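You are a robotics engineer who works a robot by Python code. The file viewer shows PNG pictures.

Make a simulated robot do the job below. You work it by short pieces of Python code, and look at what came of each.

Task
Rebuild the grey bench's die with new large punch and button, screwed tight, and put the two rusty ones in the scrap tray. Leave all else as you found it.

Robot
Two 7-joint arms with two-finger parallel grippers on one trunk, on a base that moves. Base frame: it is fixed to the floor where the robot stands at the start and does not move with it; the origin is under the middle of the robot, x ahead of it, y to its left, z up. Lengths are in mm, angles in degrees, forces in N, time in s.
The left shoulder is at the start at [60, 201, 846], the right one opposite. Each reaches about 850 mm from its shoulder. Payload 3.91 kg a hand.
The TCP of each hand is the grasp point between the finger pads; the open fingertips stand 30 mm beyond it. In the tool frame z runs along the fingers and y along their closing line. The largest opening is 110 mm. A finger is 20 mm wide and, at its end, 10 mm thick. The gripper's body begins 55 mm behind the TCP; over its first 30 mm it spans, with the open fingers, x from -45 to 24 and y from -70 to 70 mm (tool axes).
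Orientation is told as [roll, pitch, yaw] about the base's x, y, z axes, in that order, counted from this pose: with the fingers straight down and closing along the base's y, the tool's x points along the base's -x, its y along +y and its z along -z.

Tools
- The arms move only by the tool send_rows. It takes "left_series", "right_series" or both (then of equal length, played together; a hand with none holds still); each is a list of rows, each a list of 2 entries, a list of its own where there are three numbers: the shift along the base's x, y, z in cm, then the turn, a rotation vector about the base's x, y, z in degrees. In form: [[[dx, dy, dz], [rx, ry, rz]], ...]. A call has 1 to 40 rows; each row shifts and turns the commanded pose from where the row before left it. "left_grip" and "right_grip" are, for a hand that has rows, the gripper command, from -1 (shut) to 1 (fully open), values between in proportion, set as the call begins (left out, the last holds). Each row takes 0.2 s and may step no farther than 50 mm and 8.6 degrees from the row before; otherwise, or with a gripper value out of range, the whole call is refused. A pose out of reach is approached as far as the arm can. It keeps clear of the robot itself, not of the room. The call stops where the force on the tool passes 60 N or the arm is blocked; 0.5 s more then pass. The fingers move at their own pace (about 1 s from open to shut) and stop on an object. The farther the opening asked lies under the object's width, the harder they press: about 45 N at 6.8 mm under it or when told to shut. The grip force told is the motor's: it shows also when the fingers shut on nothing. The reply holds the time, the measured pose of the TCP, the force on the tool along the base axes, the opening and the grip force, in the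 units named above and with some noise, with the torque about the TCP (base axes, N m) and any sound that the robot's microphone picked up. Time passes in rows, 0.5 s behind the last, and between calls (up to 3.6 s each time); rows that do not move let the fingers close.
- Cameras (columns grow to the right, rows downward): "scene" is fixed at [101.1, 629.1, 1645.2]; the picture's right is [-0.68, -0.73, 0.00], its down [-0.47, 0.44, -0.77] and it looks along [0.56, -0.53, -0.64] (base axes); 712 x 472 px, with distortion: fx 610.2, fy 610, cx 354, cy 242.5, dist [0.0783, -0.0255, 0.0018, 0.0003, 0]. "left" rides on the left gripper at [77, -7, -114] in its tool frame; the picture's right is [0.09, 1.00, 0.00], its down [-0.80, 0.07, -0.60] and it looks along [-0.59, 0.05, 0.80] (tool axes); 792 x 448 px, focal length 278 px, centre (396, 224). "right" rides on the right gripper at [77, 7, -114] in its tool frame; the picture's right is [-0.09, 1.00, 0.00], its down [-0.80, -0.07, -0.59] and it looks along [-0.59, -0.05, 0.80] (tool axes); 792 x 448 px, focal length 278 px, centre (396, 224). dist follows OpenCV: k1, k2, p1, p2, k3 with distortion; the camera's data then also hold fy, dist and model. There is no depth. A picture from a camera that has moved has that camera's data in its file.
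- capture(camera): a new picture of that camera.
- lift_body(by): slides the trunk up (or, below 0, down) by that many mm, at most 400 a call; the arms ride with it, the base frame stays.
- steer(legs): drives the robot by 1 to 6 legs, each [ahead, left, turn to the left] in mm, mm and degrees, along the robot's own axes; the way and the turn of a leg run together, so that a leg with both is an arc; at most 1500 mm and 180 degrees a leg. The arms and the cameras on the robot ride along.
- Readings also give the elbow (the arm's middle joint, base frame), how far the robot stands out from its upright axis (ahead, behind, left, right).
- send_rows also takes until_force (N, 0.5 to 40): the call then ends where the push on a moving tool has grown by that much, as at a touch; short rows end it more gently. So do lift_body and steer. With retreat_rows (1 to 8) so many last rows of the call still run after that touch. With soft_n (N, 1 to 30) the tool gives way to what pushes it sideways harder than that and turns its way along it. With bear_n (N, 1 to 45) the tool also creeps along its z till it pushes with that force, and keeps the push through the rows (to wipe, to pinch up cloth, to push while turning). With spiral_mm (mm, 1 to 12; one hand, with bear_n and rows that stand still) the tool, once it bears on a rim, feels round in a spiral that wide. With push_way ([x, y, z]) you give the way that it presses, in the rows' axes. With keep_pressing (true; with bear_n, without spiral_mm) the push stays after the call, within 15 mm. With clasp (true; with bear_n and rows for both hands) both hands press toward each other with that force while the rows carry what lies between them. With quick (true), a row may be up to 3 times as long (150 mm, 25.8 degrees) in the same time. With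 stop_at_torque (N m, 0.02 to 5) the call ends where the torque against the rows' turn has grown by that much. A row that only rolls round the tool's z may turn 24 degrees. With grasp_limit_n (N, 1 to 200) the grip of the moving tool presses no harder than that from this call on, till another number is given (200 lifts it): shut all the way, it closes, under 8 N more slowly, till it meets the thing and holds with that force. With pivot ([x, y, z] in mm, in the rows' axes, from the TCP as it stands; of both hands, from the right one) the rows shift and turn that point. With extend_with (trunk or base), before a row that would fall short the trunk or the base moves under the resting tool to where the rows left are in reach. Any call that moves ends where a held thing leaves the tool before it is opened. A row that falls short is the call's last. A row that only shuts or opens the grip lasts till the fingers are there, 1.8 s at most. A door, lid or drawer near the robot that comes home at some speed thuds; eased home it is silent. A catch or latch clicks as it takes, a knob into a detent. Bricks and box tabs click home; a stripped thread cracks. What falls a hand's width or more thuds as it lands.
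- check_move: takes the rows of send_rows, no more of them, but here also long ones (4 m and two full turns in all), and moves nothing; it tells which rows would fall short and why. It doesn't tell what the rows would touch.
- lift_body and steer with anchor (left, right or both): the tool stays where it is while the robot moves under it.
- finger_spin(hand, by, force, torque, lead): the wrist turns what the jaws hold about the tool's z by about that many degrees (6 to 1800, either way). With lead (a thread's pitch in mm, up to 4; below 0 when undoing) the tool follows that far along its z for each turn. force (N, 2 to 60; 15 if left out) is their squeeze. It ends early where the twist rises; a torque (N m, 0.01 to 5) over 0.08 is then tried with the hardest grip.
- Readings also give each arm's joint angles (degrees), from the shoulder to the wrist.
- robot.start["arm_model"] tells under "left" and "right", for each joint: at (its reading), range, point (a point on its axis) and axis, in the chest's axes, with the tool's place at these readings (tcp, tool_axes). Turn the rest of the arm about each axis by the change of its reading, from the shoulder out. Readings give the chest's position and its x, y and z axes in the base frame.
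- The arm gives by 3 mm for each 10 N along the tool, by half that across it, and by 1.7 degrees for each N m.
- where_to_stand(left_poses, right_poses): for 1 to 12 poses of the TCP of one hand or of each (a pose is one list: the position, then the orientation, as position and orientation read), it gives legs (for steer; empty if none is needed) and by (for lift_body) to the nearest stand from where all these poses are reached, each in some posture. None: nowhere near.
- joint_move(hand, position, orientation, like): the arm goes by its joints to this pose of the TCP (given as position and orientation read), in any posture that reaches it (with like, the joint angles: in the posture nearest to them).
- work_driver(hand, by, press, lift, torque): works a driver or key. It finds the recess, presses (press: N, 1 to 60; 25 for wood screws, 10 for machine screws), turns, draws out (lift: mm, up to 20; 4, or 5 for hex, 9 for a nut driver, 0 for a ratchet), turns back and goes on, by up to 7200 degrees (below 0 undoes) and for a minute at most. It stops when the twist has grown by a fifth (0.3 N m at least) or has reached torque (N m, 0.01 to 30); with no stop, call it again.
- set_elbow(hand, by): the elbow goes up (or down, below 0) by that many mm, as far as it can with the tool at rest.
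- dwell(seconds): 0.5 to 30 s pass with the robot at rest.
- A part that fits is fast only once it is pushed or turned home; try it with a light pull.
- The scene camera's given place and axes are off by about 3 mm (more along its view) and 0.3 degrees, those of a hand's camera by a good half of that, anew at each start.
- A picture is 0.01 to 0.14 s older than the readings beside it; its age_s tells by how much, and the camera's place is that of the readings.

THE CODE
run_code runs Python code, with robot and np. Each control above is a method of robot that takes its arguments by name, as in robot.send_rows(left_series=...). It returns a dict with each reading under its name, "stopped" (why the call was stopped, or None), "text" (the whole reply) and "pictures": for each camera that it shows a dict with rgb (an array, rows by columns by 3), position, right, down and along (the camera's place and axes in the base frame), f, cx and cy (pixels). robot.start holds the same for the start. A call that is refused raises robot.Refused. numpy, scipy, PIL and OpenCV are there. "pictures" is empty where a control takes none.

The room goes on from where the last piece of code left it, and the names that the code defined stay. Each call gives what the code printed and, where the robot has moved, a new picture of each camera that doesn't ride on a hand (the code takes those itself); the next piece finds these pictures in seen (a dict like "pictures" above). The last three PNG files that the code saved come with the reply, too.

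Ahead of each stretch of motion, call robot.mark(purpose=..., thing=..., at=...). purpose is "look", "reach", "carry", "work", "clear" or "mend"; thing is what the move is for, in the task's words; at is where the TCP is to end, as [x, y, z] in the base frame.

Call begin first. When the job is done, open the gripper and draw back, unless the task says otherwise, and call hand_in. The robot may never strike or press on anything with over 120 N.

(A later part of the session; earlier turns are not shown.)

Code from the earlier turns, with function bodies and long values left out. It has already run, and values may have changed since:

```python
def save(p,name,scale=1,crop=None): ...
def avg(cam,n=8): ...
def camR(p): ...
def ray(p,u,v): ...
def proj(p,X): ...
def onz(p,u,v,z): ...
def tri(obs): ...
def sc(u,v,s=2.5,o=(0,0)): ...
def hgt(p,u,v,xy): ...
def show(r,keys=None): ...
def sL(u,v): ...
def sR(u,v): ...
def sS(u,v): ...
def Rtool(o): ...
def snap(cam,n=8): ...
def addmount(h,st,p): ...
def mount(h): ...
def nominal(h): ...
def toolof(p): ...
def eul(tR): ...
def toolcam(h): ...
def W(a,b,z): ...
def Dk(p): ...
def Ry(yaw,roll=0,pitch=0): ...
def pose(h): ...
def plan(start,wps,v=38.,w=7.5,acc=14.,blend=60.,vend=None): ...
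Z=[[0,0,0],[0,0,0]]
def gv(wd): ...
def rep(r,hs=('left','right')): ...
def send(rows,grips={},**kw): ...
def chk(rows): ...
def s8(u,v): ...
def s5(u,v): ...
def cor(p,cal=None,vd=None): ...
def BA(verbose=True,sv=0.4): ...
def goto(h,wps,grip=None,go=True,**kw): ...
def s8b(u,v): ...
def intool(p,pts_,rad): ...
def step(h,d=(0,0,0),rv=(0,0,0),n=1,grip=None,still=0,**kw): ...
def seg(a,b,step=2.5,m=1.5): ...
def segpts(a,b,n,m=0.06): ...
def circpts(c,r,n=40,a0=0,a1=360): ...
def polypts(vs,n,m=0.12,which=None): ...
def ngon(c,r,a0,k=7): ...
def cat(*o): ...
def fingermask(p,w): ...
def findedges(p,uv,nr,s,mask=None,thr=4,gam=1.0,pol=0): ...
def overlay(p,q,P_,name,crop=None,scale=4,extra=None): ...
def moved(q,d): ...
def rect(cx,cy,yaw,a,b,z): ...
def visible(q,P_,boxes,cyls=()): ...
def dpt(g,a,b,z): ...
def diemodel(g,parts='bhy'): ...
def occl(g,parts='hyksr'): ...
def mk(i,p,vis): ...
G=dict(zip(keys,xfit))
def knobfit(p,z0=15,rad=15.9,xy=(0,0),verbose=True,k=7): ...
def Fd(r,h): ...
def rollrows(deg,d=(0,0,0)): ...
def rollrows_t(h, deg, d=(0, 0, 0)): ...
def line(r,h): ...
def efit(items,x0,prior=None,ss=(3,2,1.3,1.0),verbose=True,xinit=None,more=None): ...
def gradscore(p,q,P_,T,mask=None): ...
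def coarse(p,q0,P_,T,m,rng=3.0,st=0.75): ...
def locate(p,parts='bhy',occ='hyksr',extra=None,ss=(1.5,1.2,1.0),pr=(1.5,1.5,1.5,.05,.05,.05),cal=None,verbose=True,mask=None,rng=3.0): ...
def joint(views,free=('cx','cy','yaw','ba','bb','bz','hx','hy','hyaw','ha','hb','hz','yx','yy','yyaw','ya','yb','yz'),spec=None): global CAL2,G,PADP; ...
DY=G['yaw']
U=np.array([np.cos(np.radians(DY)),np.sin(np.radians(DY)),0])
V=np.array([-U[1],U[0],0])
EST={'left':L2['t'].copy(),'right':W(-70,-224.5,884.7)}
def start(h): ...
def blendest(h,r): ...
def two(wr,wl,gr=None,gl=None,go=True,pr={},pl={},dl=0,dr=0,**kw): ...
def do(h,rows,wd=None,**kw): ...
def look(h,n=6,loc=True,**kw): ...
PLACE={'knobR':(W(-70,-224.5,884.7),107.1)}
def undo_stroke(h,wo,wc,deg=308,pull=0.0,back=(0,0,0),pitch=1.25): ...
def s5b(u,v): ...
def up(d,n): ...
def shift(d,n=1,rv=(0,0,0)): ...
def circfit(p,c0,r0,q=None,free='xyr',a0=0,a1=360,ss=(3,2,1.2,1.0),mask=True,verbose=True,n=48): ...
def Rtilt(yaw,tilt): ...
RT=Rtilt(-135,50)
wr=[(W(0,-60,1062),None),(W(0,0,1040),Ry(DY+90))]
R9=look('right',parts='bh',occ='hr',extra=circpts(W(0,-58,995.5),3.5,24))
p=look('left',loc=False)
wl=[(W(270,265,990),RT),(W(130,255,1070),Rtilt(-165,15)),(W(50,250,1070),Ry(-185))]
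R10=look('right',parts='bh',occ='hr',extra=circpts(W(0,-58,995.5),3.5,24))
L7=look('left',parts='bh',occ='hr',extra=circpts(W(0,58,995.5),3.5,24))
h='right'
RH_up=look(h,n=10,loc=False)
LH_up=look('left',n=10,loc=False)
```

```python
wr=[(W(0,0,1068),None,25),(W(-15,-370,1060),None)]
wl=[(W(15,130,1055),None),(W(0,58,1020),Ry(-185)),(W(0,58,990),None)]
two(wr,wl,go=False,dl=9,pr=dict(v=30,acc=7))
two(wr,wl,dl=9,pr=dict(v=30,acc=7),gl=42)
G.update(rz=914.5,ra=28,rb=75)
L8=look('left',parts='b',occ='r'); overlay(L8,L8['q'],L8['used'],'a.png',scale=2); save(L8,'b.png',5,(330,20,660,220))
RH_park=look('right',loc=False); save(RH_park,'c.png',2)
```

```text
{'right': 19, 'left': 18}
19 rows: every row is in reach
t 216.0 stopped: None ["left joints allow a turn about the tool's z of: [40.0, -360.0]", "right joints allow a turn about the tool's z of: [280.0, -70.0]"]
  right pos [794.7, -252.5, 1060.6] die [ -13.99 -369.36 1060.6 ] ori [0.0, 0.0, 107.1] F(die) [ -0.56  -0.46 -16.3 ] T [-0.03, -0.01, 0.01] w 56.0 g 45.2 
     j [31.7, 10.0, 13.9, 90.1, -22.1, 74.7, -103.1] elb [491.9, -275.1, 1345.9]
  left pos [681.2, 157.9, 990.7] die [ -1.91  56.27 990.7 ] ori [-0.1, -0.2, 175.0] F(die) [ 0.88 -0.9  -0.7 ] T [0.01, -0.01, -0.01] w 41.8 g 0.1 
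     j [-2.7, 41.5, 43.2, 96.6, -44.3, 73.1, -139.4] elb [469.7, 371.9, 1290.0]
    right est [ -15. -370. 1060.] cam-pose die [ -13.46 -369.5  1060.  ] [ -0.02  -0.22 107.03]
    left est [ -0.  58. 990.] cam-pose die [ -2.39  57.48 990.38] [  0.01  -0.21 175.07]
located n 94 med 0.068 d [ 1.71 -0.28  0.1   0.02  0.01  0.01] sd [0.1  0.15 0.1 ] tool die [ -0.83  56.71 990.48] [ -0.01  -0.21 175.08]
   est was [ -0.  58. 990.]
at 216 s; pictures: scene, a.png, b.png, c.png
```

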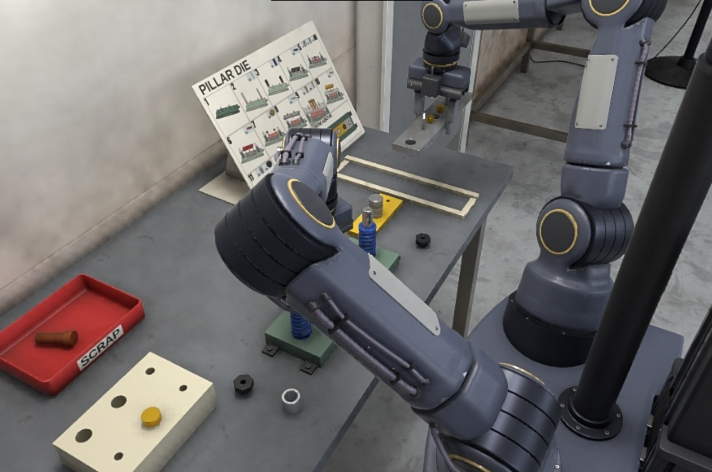

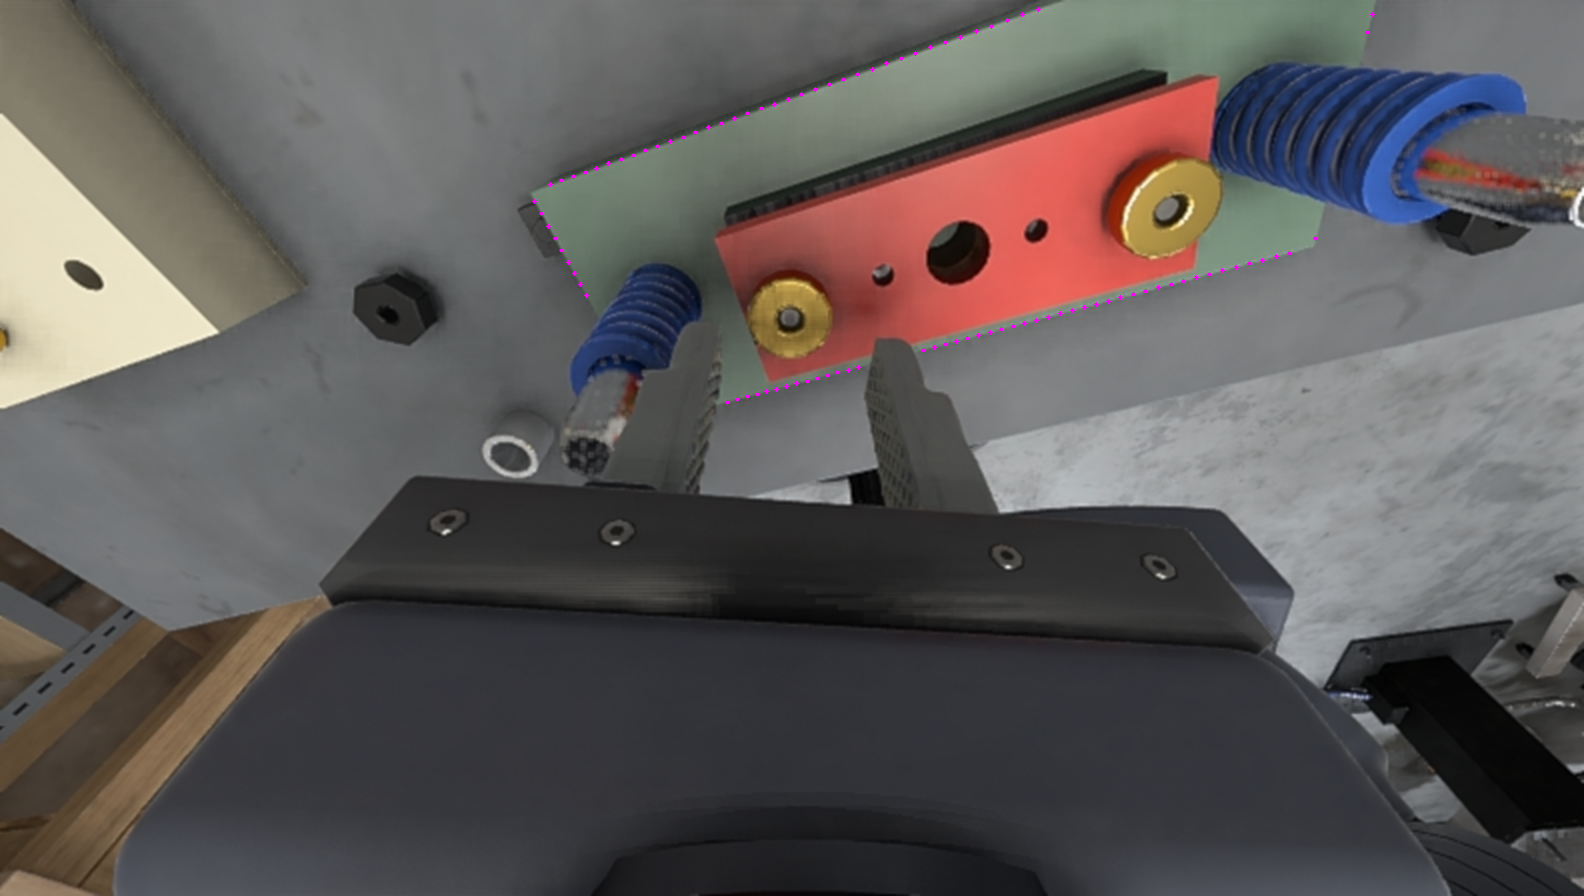

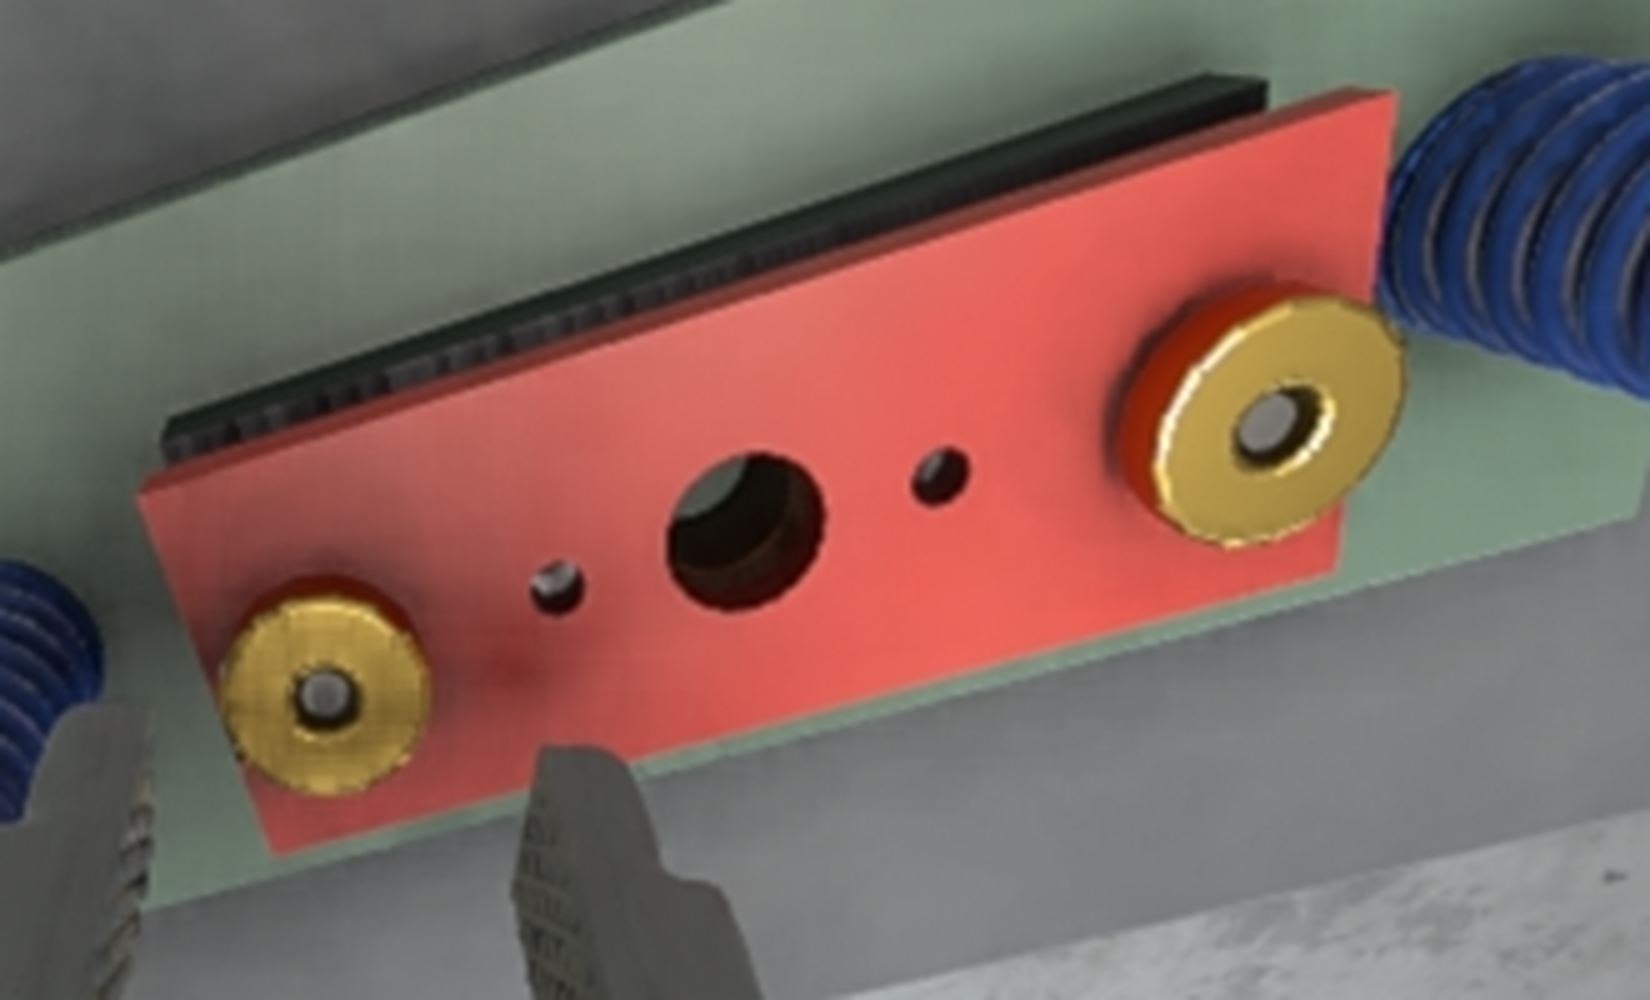

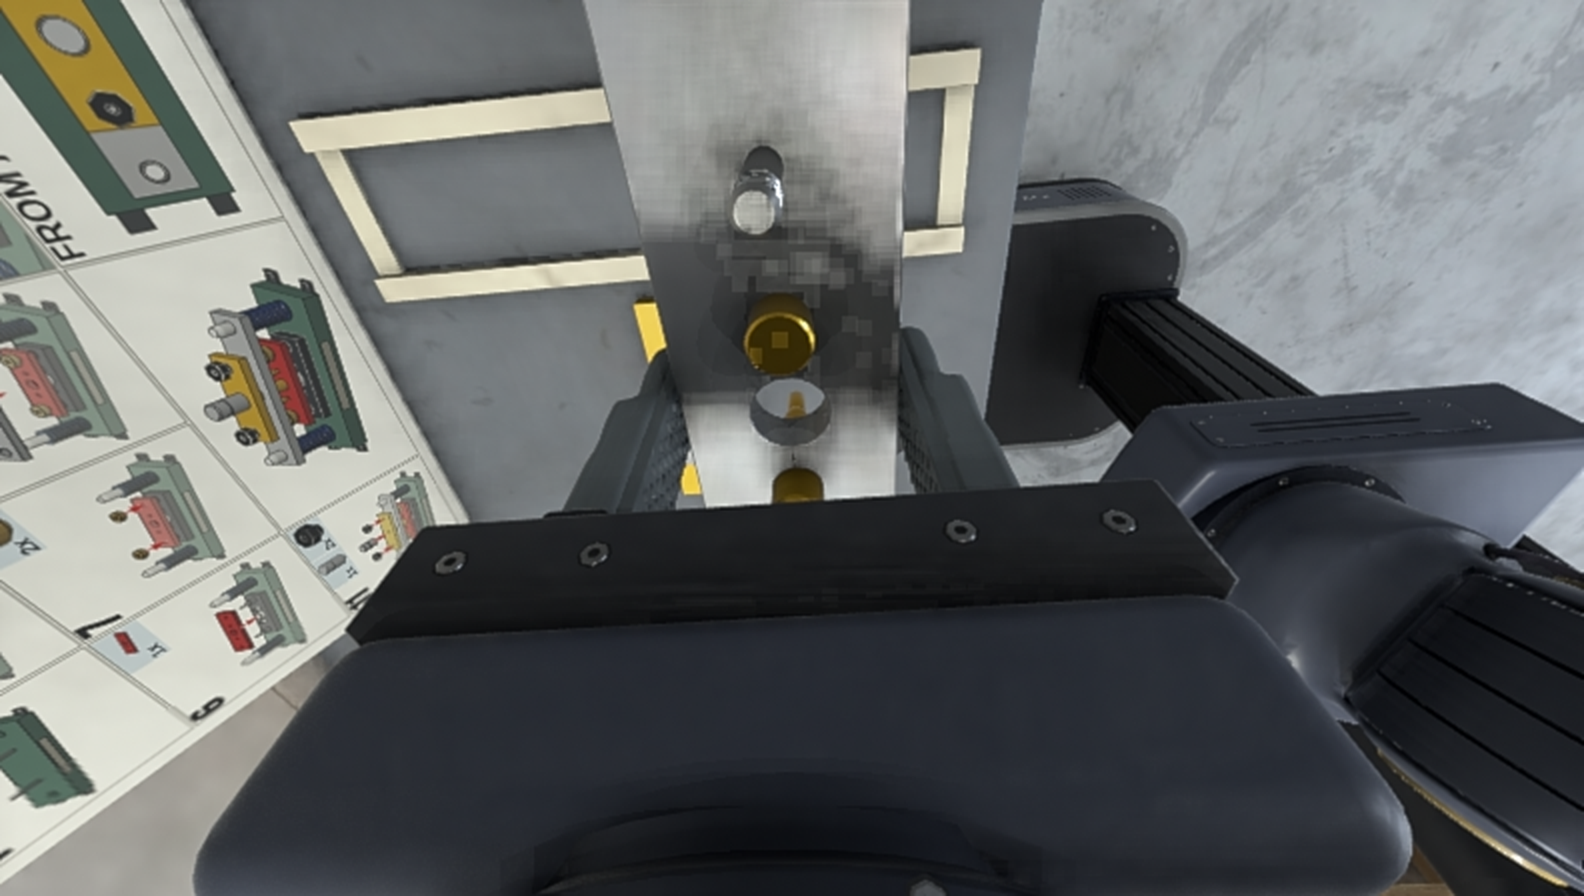

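```python
q=L8['q']; m=fingermask(L8,42)
def redpts(x): return polypts(rect(*W(x[0],x[1],0)[:2],DY+x[2],x[3],x[4],x[5]),[14,40,14,40],0.04)
P_,T=redpts([0,0,0,28,75,914.5]); vis=visible(q,P_,[(*W(0,s*58,0)[:2],DY,16,16,914,927) for s in(-1,1)])
xr=efit([(L8,lambda x:(q,*[a[vis] for a in redpts(x)]),m)],[0,0,0,28.05,75.1,914.5],[1,1,.5,.2,.2,3],ss=(2,1.3,1))
def s5c(u,v): return (u/5+330,v/5+20)
print('black',Dk(hgt(q,*s5c(1268,83),W(28,-75,0)[:2])),Dk(hgt(q,*s5c(1212,72),W(28,-75,0)[:2])),'red',Dk(hgt(q,*s5c(1397,92),W(28,-75,0)[:2])),Dk(hgt(q,*s5c(1350,86),W(28,-75,0)[:2])))
print('nut top centre R',Dk(hgt(q,*s5c(1283,428),W(0,-58,0)[:2])),'stud top R',Dk(hgt(q,*s5c(1268,421),W(0,-58,0)[:2])),'L',Dk(hgt(q,*s5c(324,692),W(0,58,0)[:2])))
n1=circfit(L8,W(0,58,925),15,free='zr',ss=(3,2,1)); n2=circfit(L8,W(0,-58,925),15,free='zr',ss=(3,2,1))
h0=circfit(L8,W(0,0,xr[5]),10.3); h1=circfit(L8,W(0,25,xr[5]),3.5,ss=(2,1)); h2=circfit(L8,W(0,-25,xr[5]),3.5,ss=(2,1))
overlay(L8,q,np.vstack([redpts(xr)[0]]+[circpts(x[:3],x[3])[0] for x in(n1,n2,h0,h1,h2)]),'a.png',(330,20,660,220),5)
save(L8,'b.png',16,(540,65,625,140))
```

```text
efit n [82] med 0.052 x [  0.46   0.11   0.03  28.06  75.16 918.9 ] sd [0.18 0.11 0.03 0.07 0.18 0.47]
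black [ 27.92 -74.97 892.31] [ 28.42 -75.17 877.87] red [ 28.32 -75.13 918.48] [ 28.42 -75.17 909.49]
nut top centre R [  0.33 -58.25 933.61] stud top R [  0.33 -58.25 930.39] L [  0.12  58.38 929.69]
circle [  0.    58.   927.94] r 15.0 n 48 med 0.28 sd [0.   0.   0.14 0.05]
circle [  0.   -58.   920.83] r 14.5 n 39 med 0.26 sd [0.   0.   0.1  0.04]
circle [  0.46   0.16 918.9 ] r 10.33 n 48 med 0.05 sd [0.03 0.04 0.   0.03]
circle [  0.58  25.22 918.9 ] r 3.64 n 48 med 0.07 sd [0.04 0.04 0.   0.03]
circle [  0.49 -24.8  918.9 ] r 3.56 n 48 med 0.03 sd [0.03 0.03 0.   0.02]
at 216 s; pictures: a.png, b.png
```

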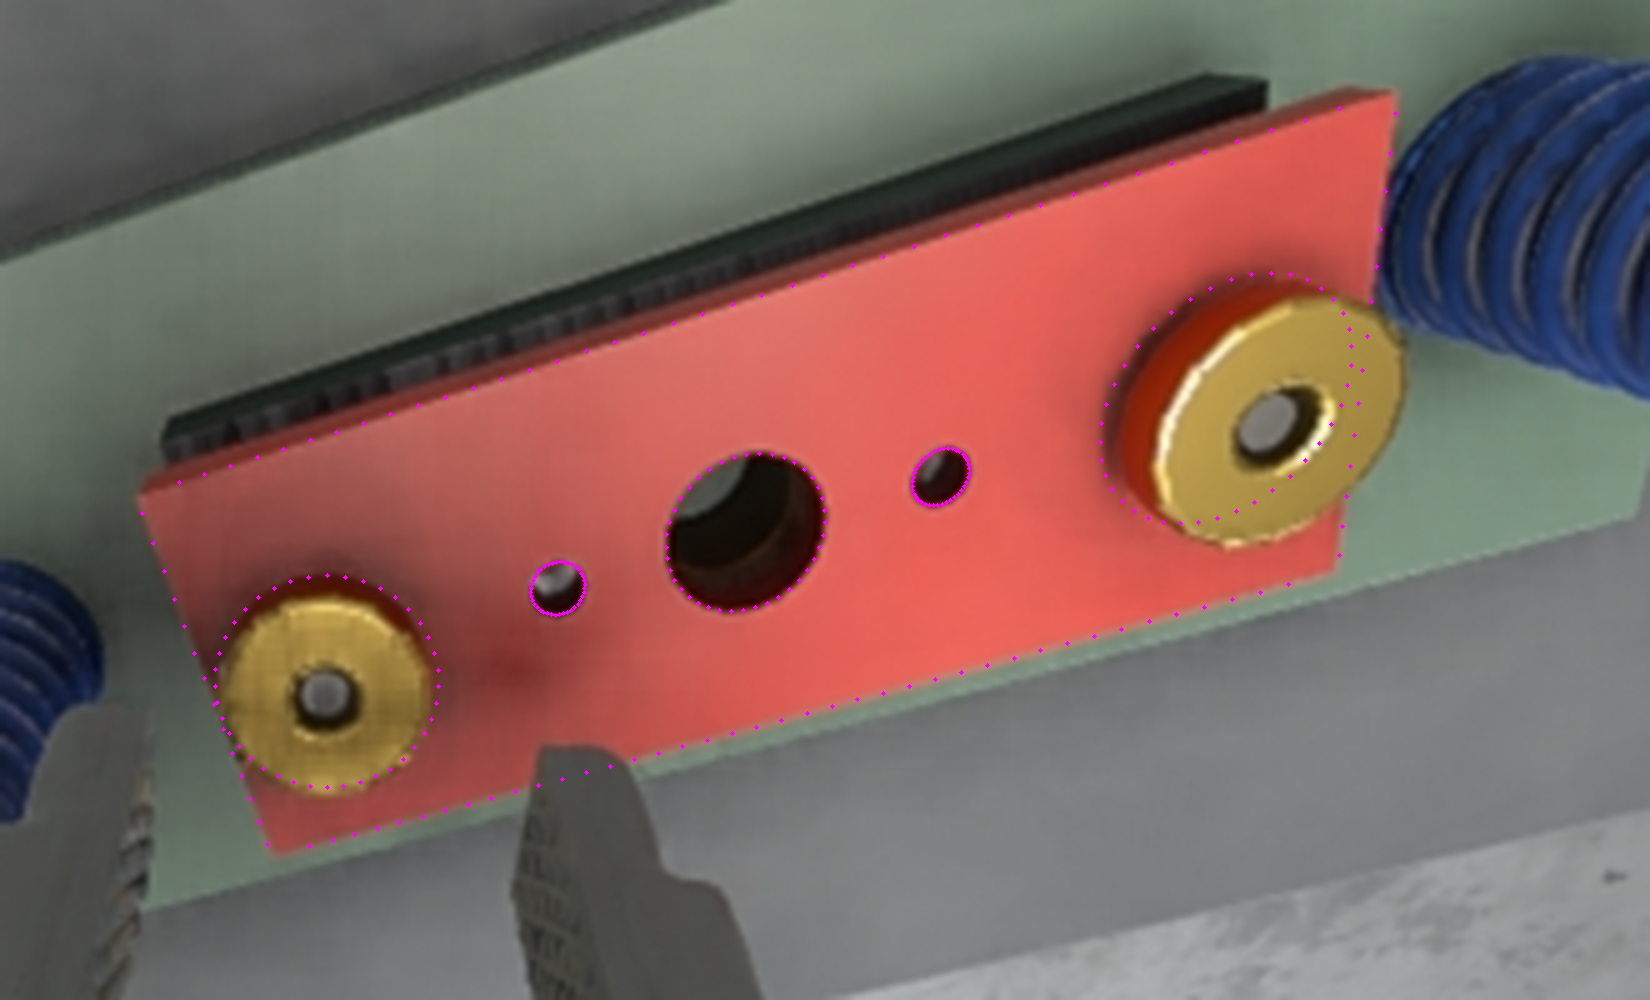

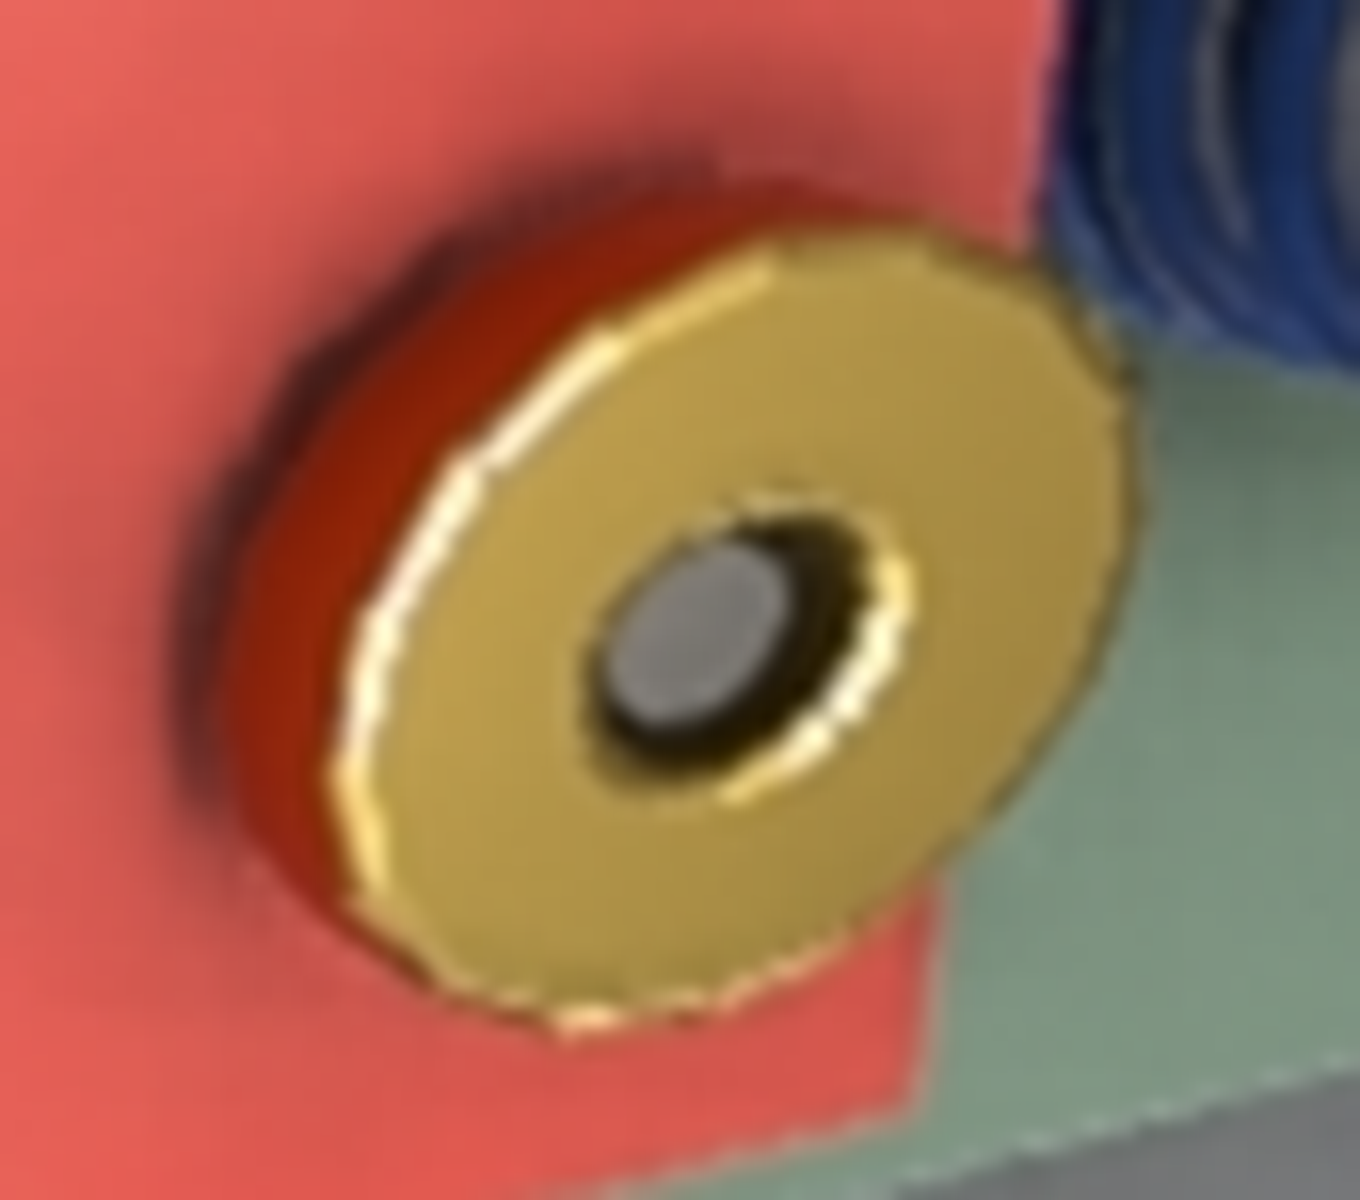

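```python
G.update(rz=918.4,ra=28.06,rb=75.15,kz=892.2)
def diemodel(g,parts='bhy'):
    o=[]
    if 'b' in parts: o.append(polypts(rect(g['cx'],g['cy'],g['yaw'],g['ba'],g['bb'],g['bz']),[22,56,22,56],0.03))
    if 'h' in parts: o.append(polypts(rect(g['cx']+g['hx'],g['cy']+g['hy'],g['yaw']+g['hyaw'],g['ha'],g['hb'],g['hz']),[16,56,16,56],0.03))
    if 'y' in parts: o.append(polypts(rect(g['cx']+g['yx'],g['cy']+g['yy'],g['yaw']+g['yyaw'],g['ya'],g['yb'],g['yz']),[16,40,16,40],0.03))
    if 'r' in parts:
        o.append(polypts(rect(g['cx'],g['cy'],g['yaw'],g['ra'],g['rb'],g['rz']),[16,40,16,40],0.03))
        o+=[circpts(dpt(g,0,0,g['rz']),10.33,30),circpts(dpt(g,0,25,g['rz']),3.6,12),circpts(dpt(g,0,-25,g['rz']),3.6,12)]
    if 'd' in parts: o.append(polypts(rect(g['cx'],g['cy'],g['yaw'],g['ra'],g['rb'],g['kz']),[16,40,16,40],0.03))
    return cat(*o)
def occl(g,parts='hyksr'):
    b=[]; f=lambda a,b_,ra,rb,z0,z1:(*dpt(g,a,b_,0)[:2],g['yaw'],ra,rb,z0,z1)
    if 'h' in parts: b.append(f(0,0,30,137,945,g['hz']))
    if 'y' in parts: b.append(f(0,0,30,77,969,g['yz']))
    if 'k' in parts: b+=[f(0,58,17,17,984,1008),f(0,-58,17,17,984,1008)]
    if 's' in parts: b.append(f(0,0,15,15,984,1029))
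    if 'r' in parts: b.append(f(0,0,30,77,876,g['rz']))
    if 'd' in parts: b.append(f(0,0,30,77,876,g['kz']))
    if 'n' in parts: b+=[f(0,58,15,15,920,940),f(0,-58,15,15,920,940)]
    for s in(-1,1): b+=[f(0,s*115,17,17,876,948),f(0,s*115,11,11,948,985)]
    return b
locate(L8,parts='br',occ='rn'); EST['left']=L8['t'].copy()
n1=circfit(L8,W(0,58,933),14,free='xyr',ss=(2,1.2,1)); n2=circfit(L8,W(0,-58,933),14,free='xzr',ss=(2,1.2,1))
h='left'
robot.mark(purpose='reach',thing="the stripper's left brass nut",at=W(0,58,953.7).tolist())
two(None,[(W(0,58,975),Ry(-185)),(W(0,58,953.7),None)],gl=38,pl=dict(v=14,acc=7))
L9=look(h,parts='br',occ='rn'); n1=circfit(L9,W(0,58,933),14,free='xyr',ss=(2,1.2,1)); overlay(L9,L9['q'],np.vstack([L9['used'],circpts(n1[:3],n1[3])[0]]),'a.png',(300,20,660,250),4.5)
```

```text
located n 233 med 0.092 d [ 1.31 -0.54  0.11  0.11 -0.17 -0.03] sd [0.05 0.05 0.07] tool die [ -1.3   56.58 990.49] [ -0.11  -0.05 175.04]
circle [  0.04  57.67 933.  ] r 13.24 n 48 med 0.16 sd [0.05 0.05 0.   0.03]
circle [  0.11 -58.03 933.37] r 13.61 n 48 med 0.16 sd [0.05 0.   0.06 0.03]
t 217.3 stopped: None ["left joints allow a turn about the tool's z of: [40.0, -360.0]"]
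  left pos [682.5, 159.4, 954.6] die [ -0.23  57.32 954.6 ] ori [-0.2, -0.3, 175.0] F(die) [ 0.37 -0.85  0.5 ] T [0.0, -0.05, 0.01] w 37.7 g 0.0 
     j [-2.3, 44.8, 40.7, 98.7, -47.4, 68.4, -137.8] elb [485.3, 372.3, 1277.6]
    left est [  0.   58.  953.7] cam-pose die [ -0.64  58.5  953.87] [ -0.01  -0.27 174.97]
located n 173 med 0.115 d [ 2.33 -0.35 -0.97  0.13 -0.13  0.05] sd [0.04 0.04 0.06] tool die [  1.48  57.48 952.9 ] [ -0.15  -0.15 175.02]
   est was [  0.   58.  953.7]
circle [  0.01  58.13 933.  ] r 13.85 n 48 med 0.24 sd [0.05 0.06 0.   0.04]
at 217 s; pictures: scene, a.png
```

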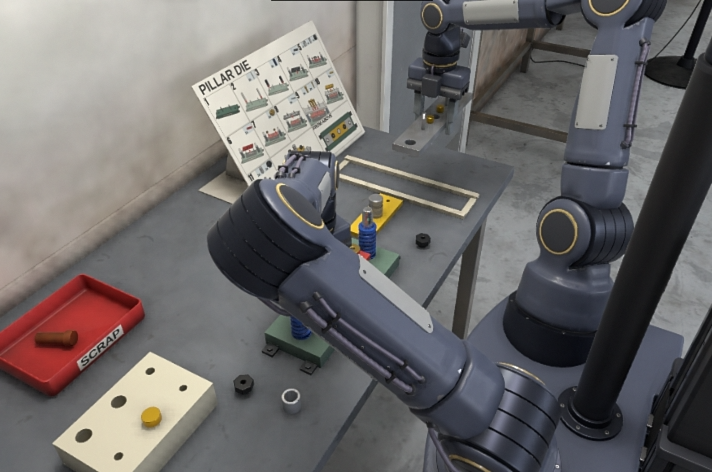

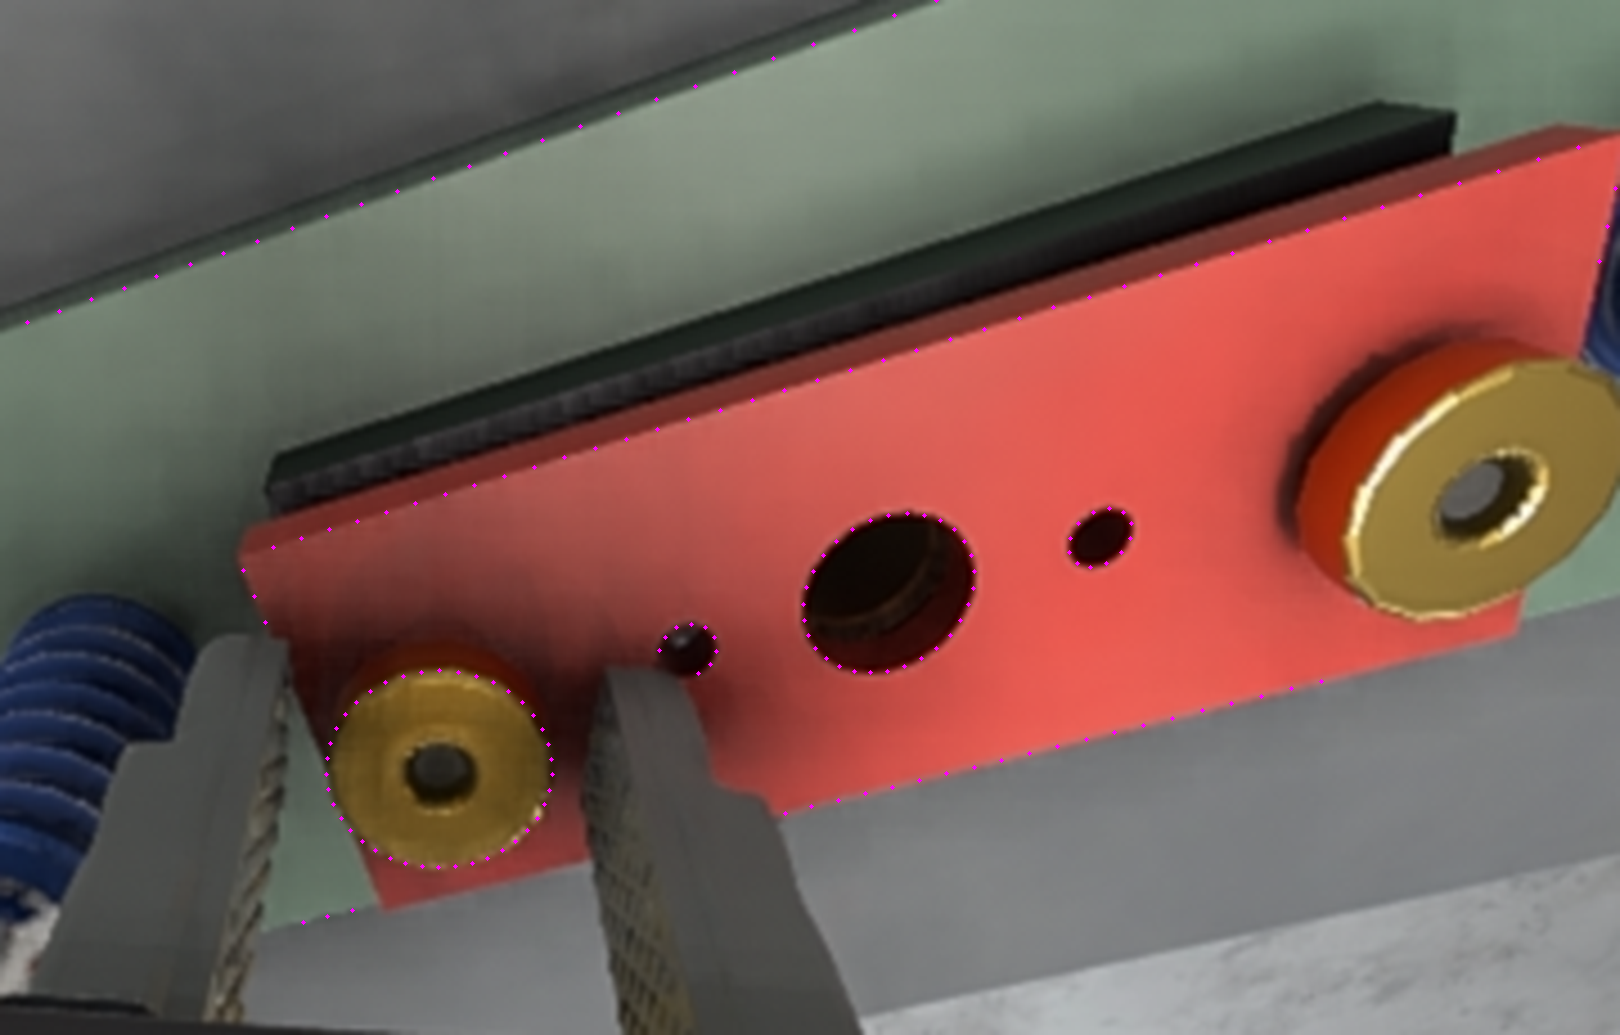

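```python
robot.mark(purpose='work',thing="the stripper's left brass nut",at=W(0,58,959).tolist())
def nutin(p,z0=20,r=13.8,xy=(0,0)):
    q=cor(toolcam(p['cam'])); x=efit([(p,lambda x:(q,*circpts(x[:3],r,48)),None)],[*xy,z0],[2,2,0.3],ss=(2.5,1.5,1),verbose=False); return x
r=do(h,shift(-1.3*U+0.6*V+[0,0,0.6])+[Z]*3+rollrows(308,[0,0,1.07+1.0])+[Z]*3,22); tot=308
p=look(h,3,parts='br',occ='rn'); print('nut in tool',nutin(p)); save(p,'a.png',4.5,(240,0,600,250))
```

```text
t 221.4 None die [ -0.71  58.83 955.5 ] ori [0.0, 0.1, 123.1] F [-0.45 -2.48 -3.2 ] T [-0.12, 0.02, 0.07] w 26.4 g 25.1 j7 132.6 []
   mean F [ 0.45 -1.9  -3.78]
located n 163 med 0.183 d [ 0.7  -1.94 -0.53  0.08 -0.06 -0.05] sd [0.04 0.04 0.09] tool die [  0.23  57.78 954.98] [ -0.09  -0.05 123.13]
   est was [  0.18  58.08 955.57]
nut in tool [-0.15 -0.43 20.51]
at 221 s; pictures: scene, a.png
```

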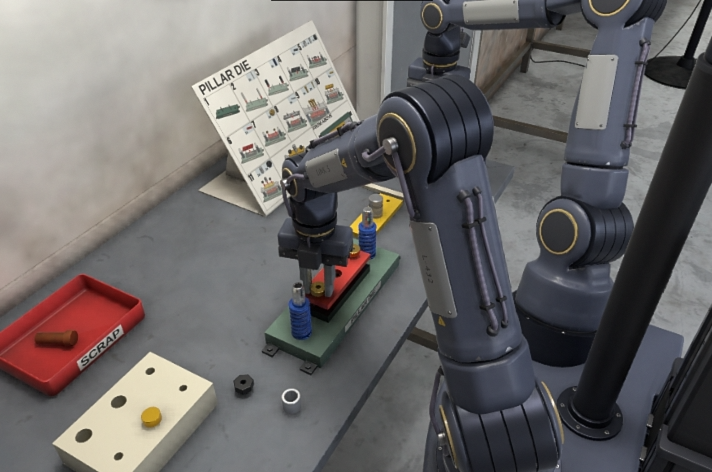

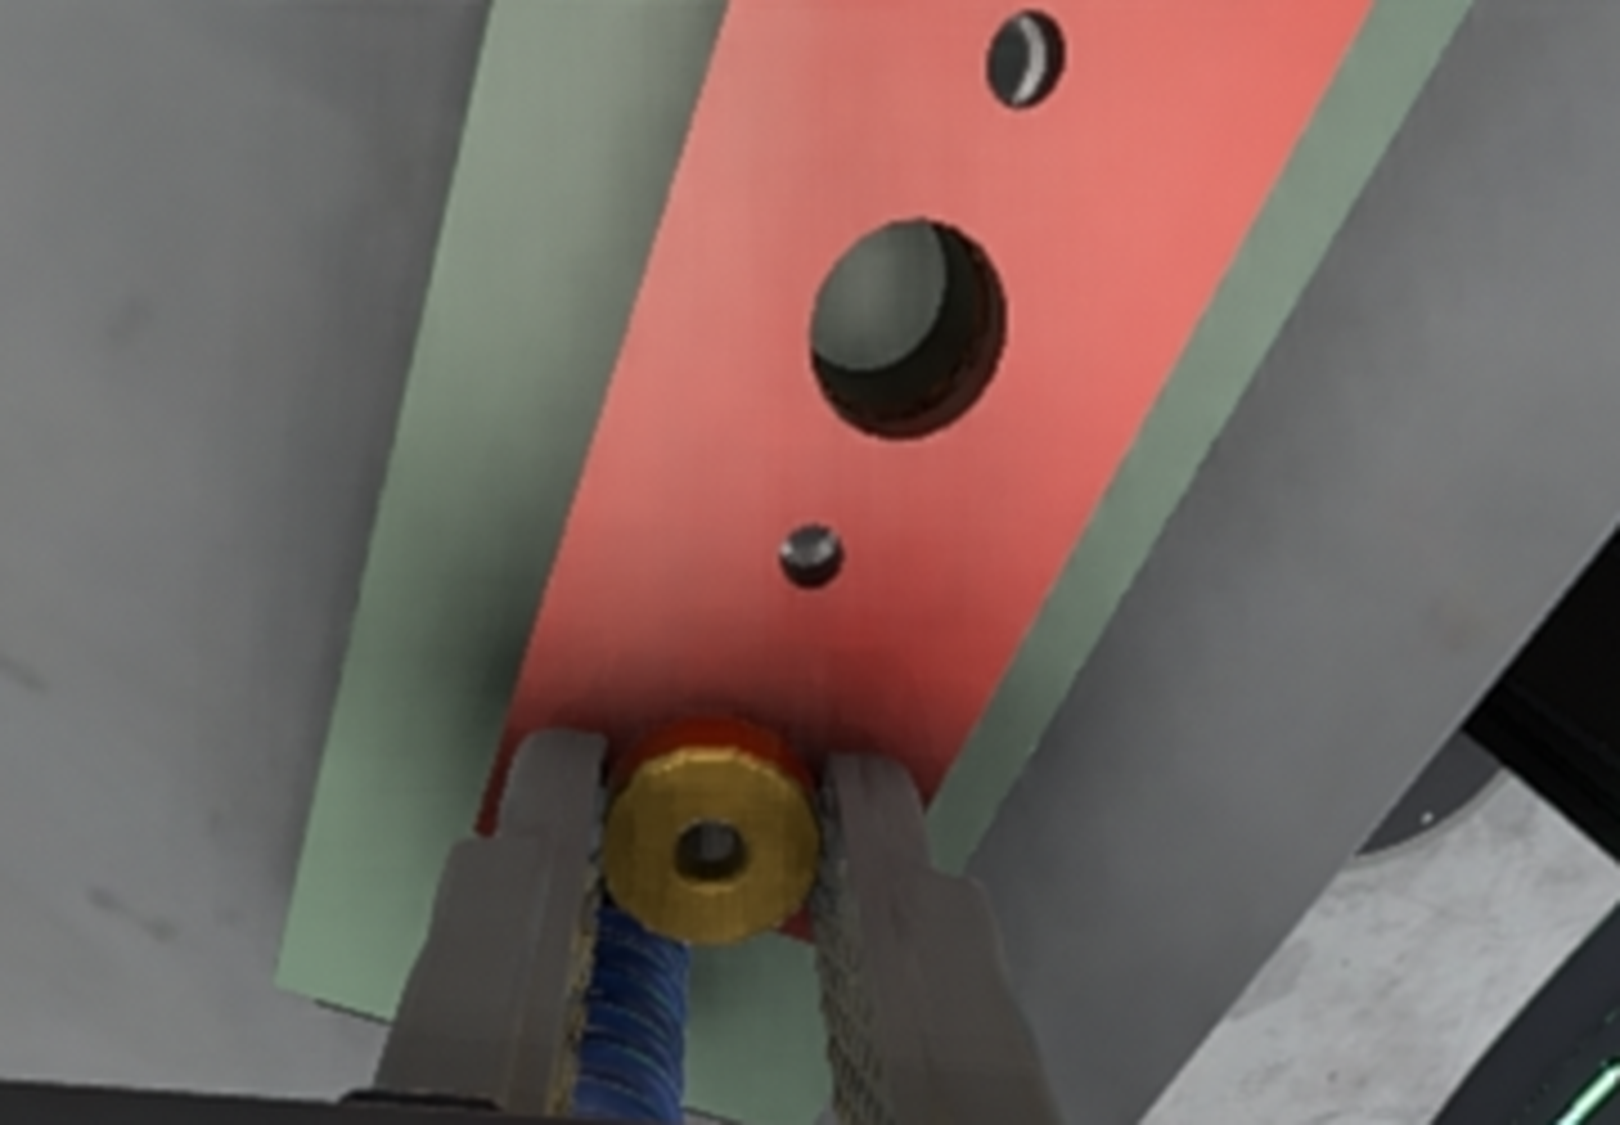

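```python
def undo_until_free(h,wo,wc,tot,maxn=6,first_back=np.zeros(3),**lk):
    back=first_back
    for i in range(maxn):
        r=undo_stroke(h,wo,wc,pull=1.0,back=back+[0,0,-1.0]); tot+=308; back=np.zeros(3)
        p=look(h,3,**lk); x=nutin(p); print(tot,'nut in tool',x,'nut',Dk(p['t']+p['R']@x))
        if r[h+'_mean force'][2]>-1.8: break
    return r,p,tot
r,p,tot=undo_until_free(h,36,22,tot,first_back=-0.2*V,parts='br',occ='rn'); save(p,'a.png',4.5,(240,0,600,250)); NL_off=p
```

```text
t 225.6 None die [ -1.36  58.4  956.  ] ori [-0.4, -0.1, 174.5] F [-0.18 -0.26  0.1 ] T [-0.01, -0.01, 0.06] w 36.5 g 0.0 j7 -138.2 []
 t 230.0 None die [ -0.27  57.54 957.6 ] ori [-0.1, -0.1, 123.1] F [-0.36 -3.55 -4.1 ] T [-0.01, 0.0, -0.03] w 26.9 g 26.1 j7 133.0 []
   mean F [-0.48 -2.79 -4.03]
located n 163 med 0.178 d [ 1.03  0.83 -0.44  0.05 -0.04 -0.04] sd [0.05 0.05 0.09] tool die [  0.19  57.7  957.38] [ -0.17   0.03 123.25]
   est was [  0.23  57.58 956.05]
616 nut in tool [ 0.46 -0.13 20.42] nut [  0.5   57.3  936.97]
 t 234.6 None die [ -0.6   58.17 957.1 ] ori [-0.3, -0.1, 174.5] F [-0.23  0.28  0.  ] T [0.0, 0.02, 0.0] w 35.4 g 0.0 j7 -137.9 []
 t 238.9 None die [ -0.1   57.07 958.9 ] ori [0.2, 0.0, 123.3] F [-2.19 -2.36 -3.6 ] T [-0.03, 0.0, -0.01] w 26.8 g 26.8 j7 132.7 []
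   mean F [-1.51 -2.74 -4.34]
located n 163 med 0.18 d [ 1.49  0.49 -0.57  0.06 -0.03 -0.05] sd [0.04 0.04 0.09] tool die [  0.25  57.93 958.09] [  0.1    0.09 123.23]
   est was [  0.19  57.7  958.45]
924 nut in tool [ 0.4  -0.27 20.24] nut [  0.59  57.58 937.85]
 t 243.7 None die [ -1.3   59.95 958.6 ] ori [-0.1, 0.1, 174.6] F [-0.77  0.55  0.2 ] T [0.03, -0.01, 0.02] w 36.1 g 0.0 j7 -138.7 []
 t 248.0 None die [  0.14  57.84 959.2 ] ori [0.2, 0.0, 123.4] F [-0.9  -2.24 -2.4 ] T [-0.08, 0.02, -0.01] w 26.5 g 25.9 j7 133.2 []
   mean F [-0.31 -2.47 -1.91]
located n 165 med 0.197 d [ 1.9  -1.09 -0.52  0.08 -0.04 -0.03] sd [0.04 0.04 0.08] tool die [  0.16  58.29 959.33] [  0.09   0.01 123.27]
   est was [  0.25  57.93 959.16]
1232 nut in tool [ 0.79 -0.25 20.53] nut [  0.6   57.59 938.8 ]
 t 252.1 None die [ -0.28  58.17 959.7 ] ori [-0.3, -0.2, 174.7] F [ 0.97  0.43 -0.4 ] T [0.0, 0.02, -0.02] w 35.5 g 0.1 j7 -138.2 []
 t 256.5 None die [  0.17  59.29 962.9 ] ori [0.1, -0.1, 123.0] F [ 0.43  0.39 -0.2 ] T [0.02, 0.01, -0.03] w 26.4 g 26.3 j7 133.1 []
   mean F [ 0.04  0.24 -0.85]
located n 167 med 0.173 d [ 0.18 -0.95 -0.79  0.04 -0.03 -0.04] sd [0.05 0.05 0.09] tool die [  0.1   58.15 962.15] [  0.02  -0.18 122.99]
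   est was [  0.16  58.29 960.4 ]
1540 nut in tool [ 0.97 -0.06 20.53] nut [  0.39  57.29 941.62]
at 257 s; pictures: scene, a.png
```

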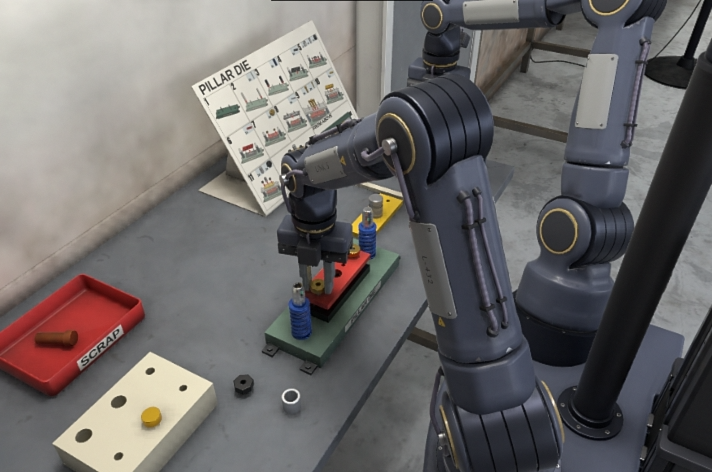

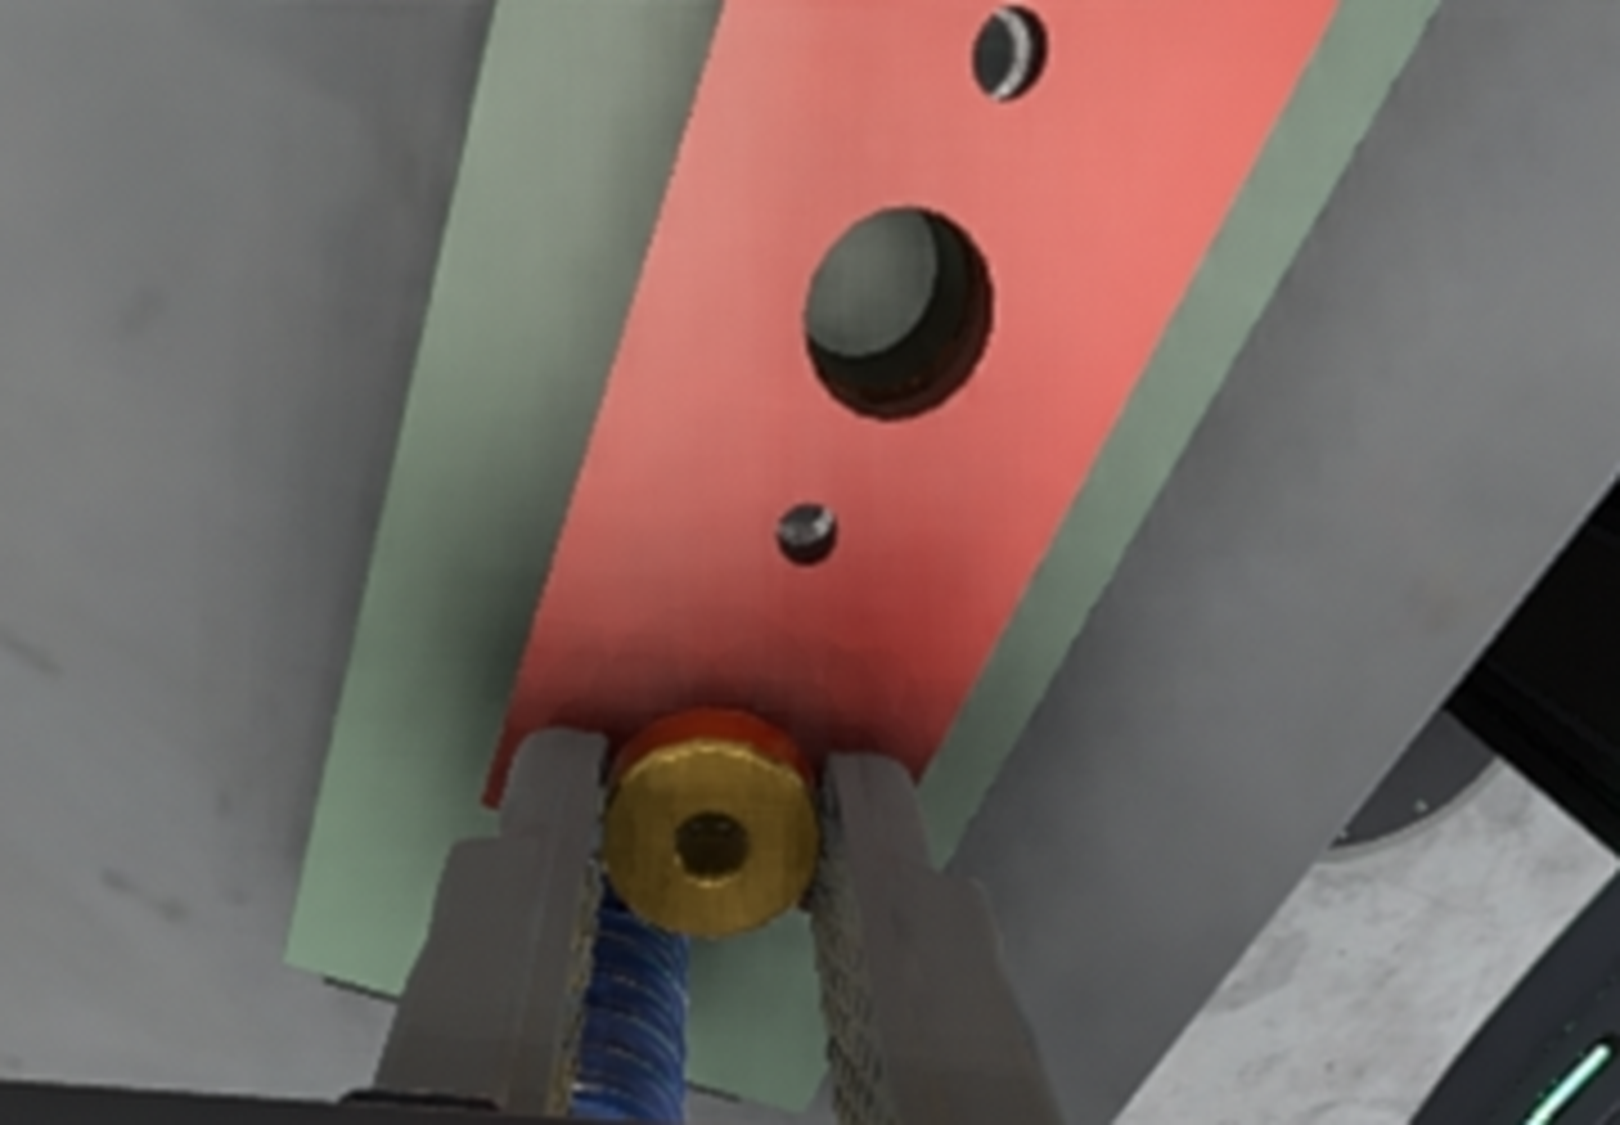

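```python
robot.mark(purpose='carry',thing="the stripper's left brass nut",at=W(105,165,885).tolist())
e=Dk(EST[h])
wl=[(W(e[0],e[1],992),None,14),(W(85,85,995),Ry(15)),(W(105,165,950),Ry(DY-90)),(W(105,165,890),None)]
two(None,wl,pl=dict(w=13,acc=10),quick=True)
r=do(h,up(-12,8),until_force=3); print(Dk(EST[h])); PLACE['nutL']=(W(105,165,EST[h][2]),DY-90)
NL_set=look(h,loc=False); print(nutin(NL_set)); save(NL_set,'a.png',2)
```

```text
t 261.2 stopped: None ["left joints allow a turn about the tool's z of: [130.0, -290.0]"]
  left pos [752.3, 294.1, 890.0] die [106.06 165.57 890.  ] ori [-0.3, 0.4, -73.0] F(die) [ 0.51 -0.37 -0.8 ] T [0.01, 0.0, 0.0] w 26.4 g 26.2 
     j [-4.0, 47.6, 11.4, 85.7, -34.3, 57.2, -56.8] elb [497.0, 366.3, 1268.5]
    left est [105. 165. 890.] cam-pose die [106.31 166.39 890.29] [ -0.24   0.43 -72.96]
 t 262.8 stopped in row 6 (left hand): the force on the tool changed by as much as was asked; the commanded pose now lies on the row's line, as far along as the tool got die [105.35 164.95 885.  ] ori [-0.3, 0.4, -72.9] F [-0.37  0.85  1.5 ] T [0.05, -0.05, 0.0] w 26.4 g 26.4 j7 -56.7 []
[105.14 165.07 885.04]
[ 1.18  0.05 20.16]
at 263 s; pictures: scene, a.png
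```

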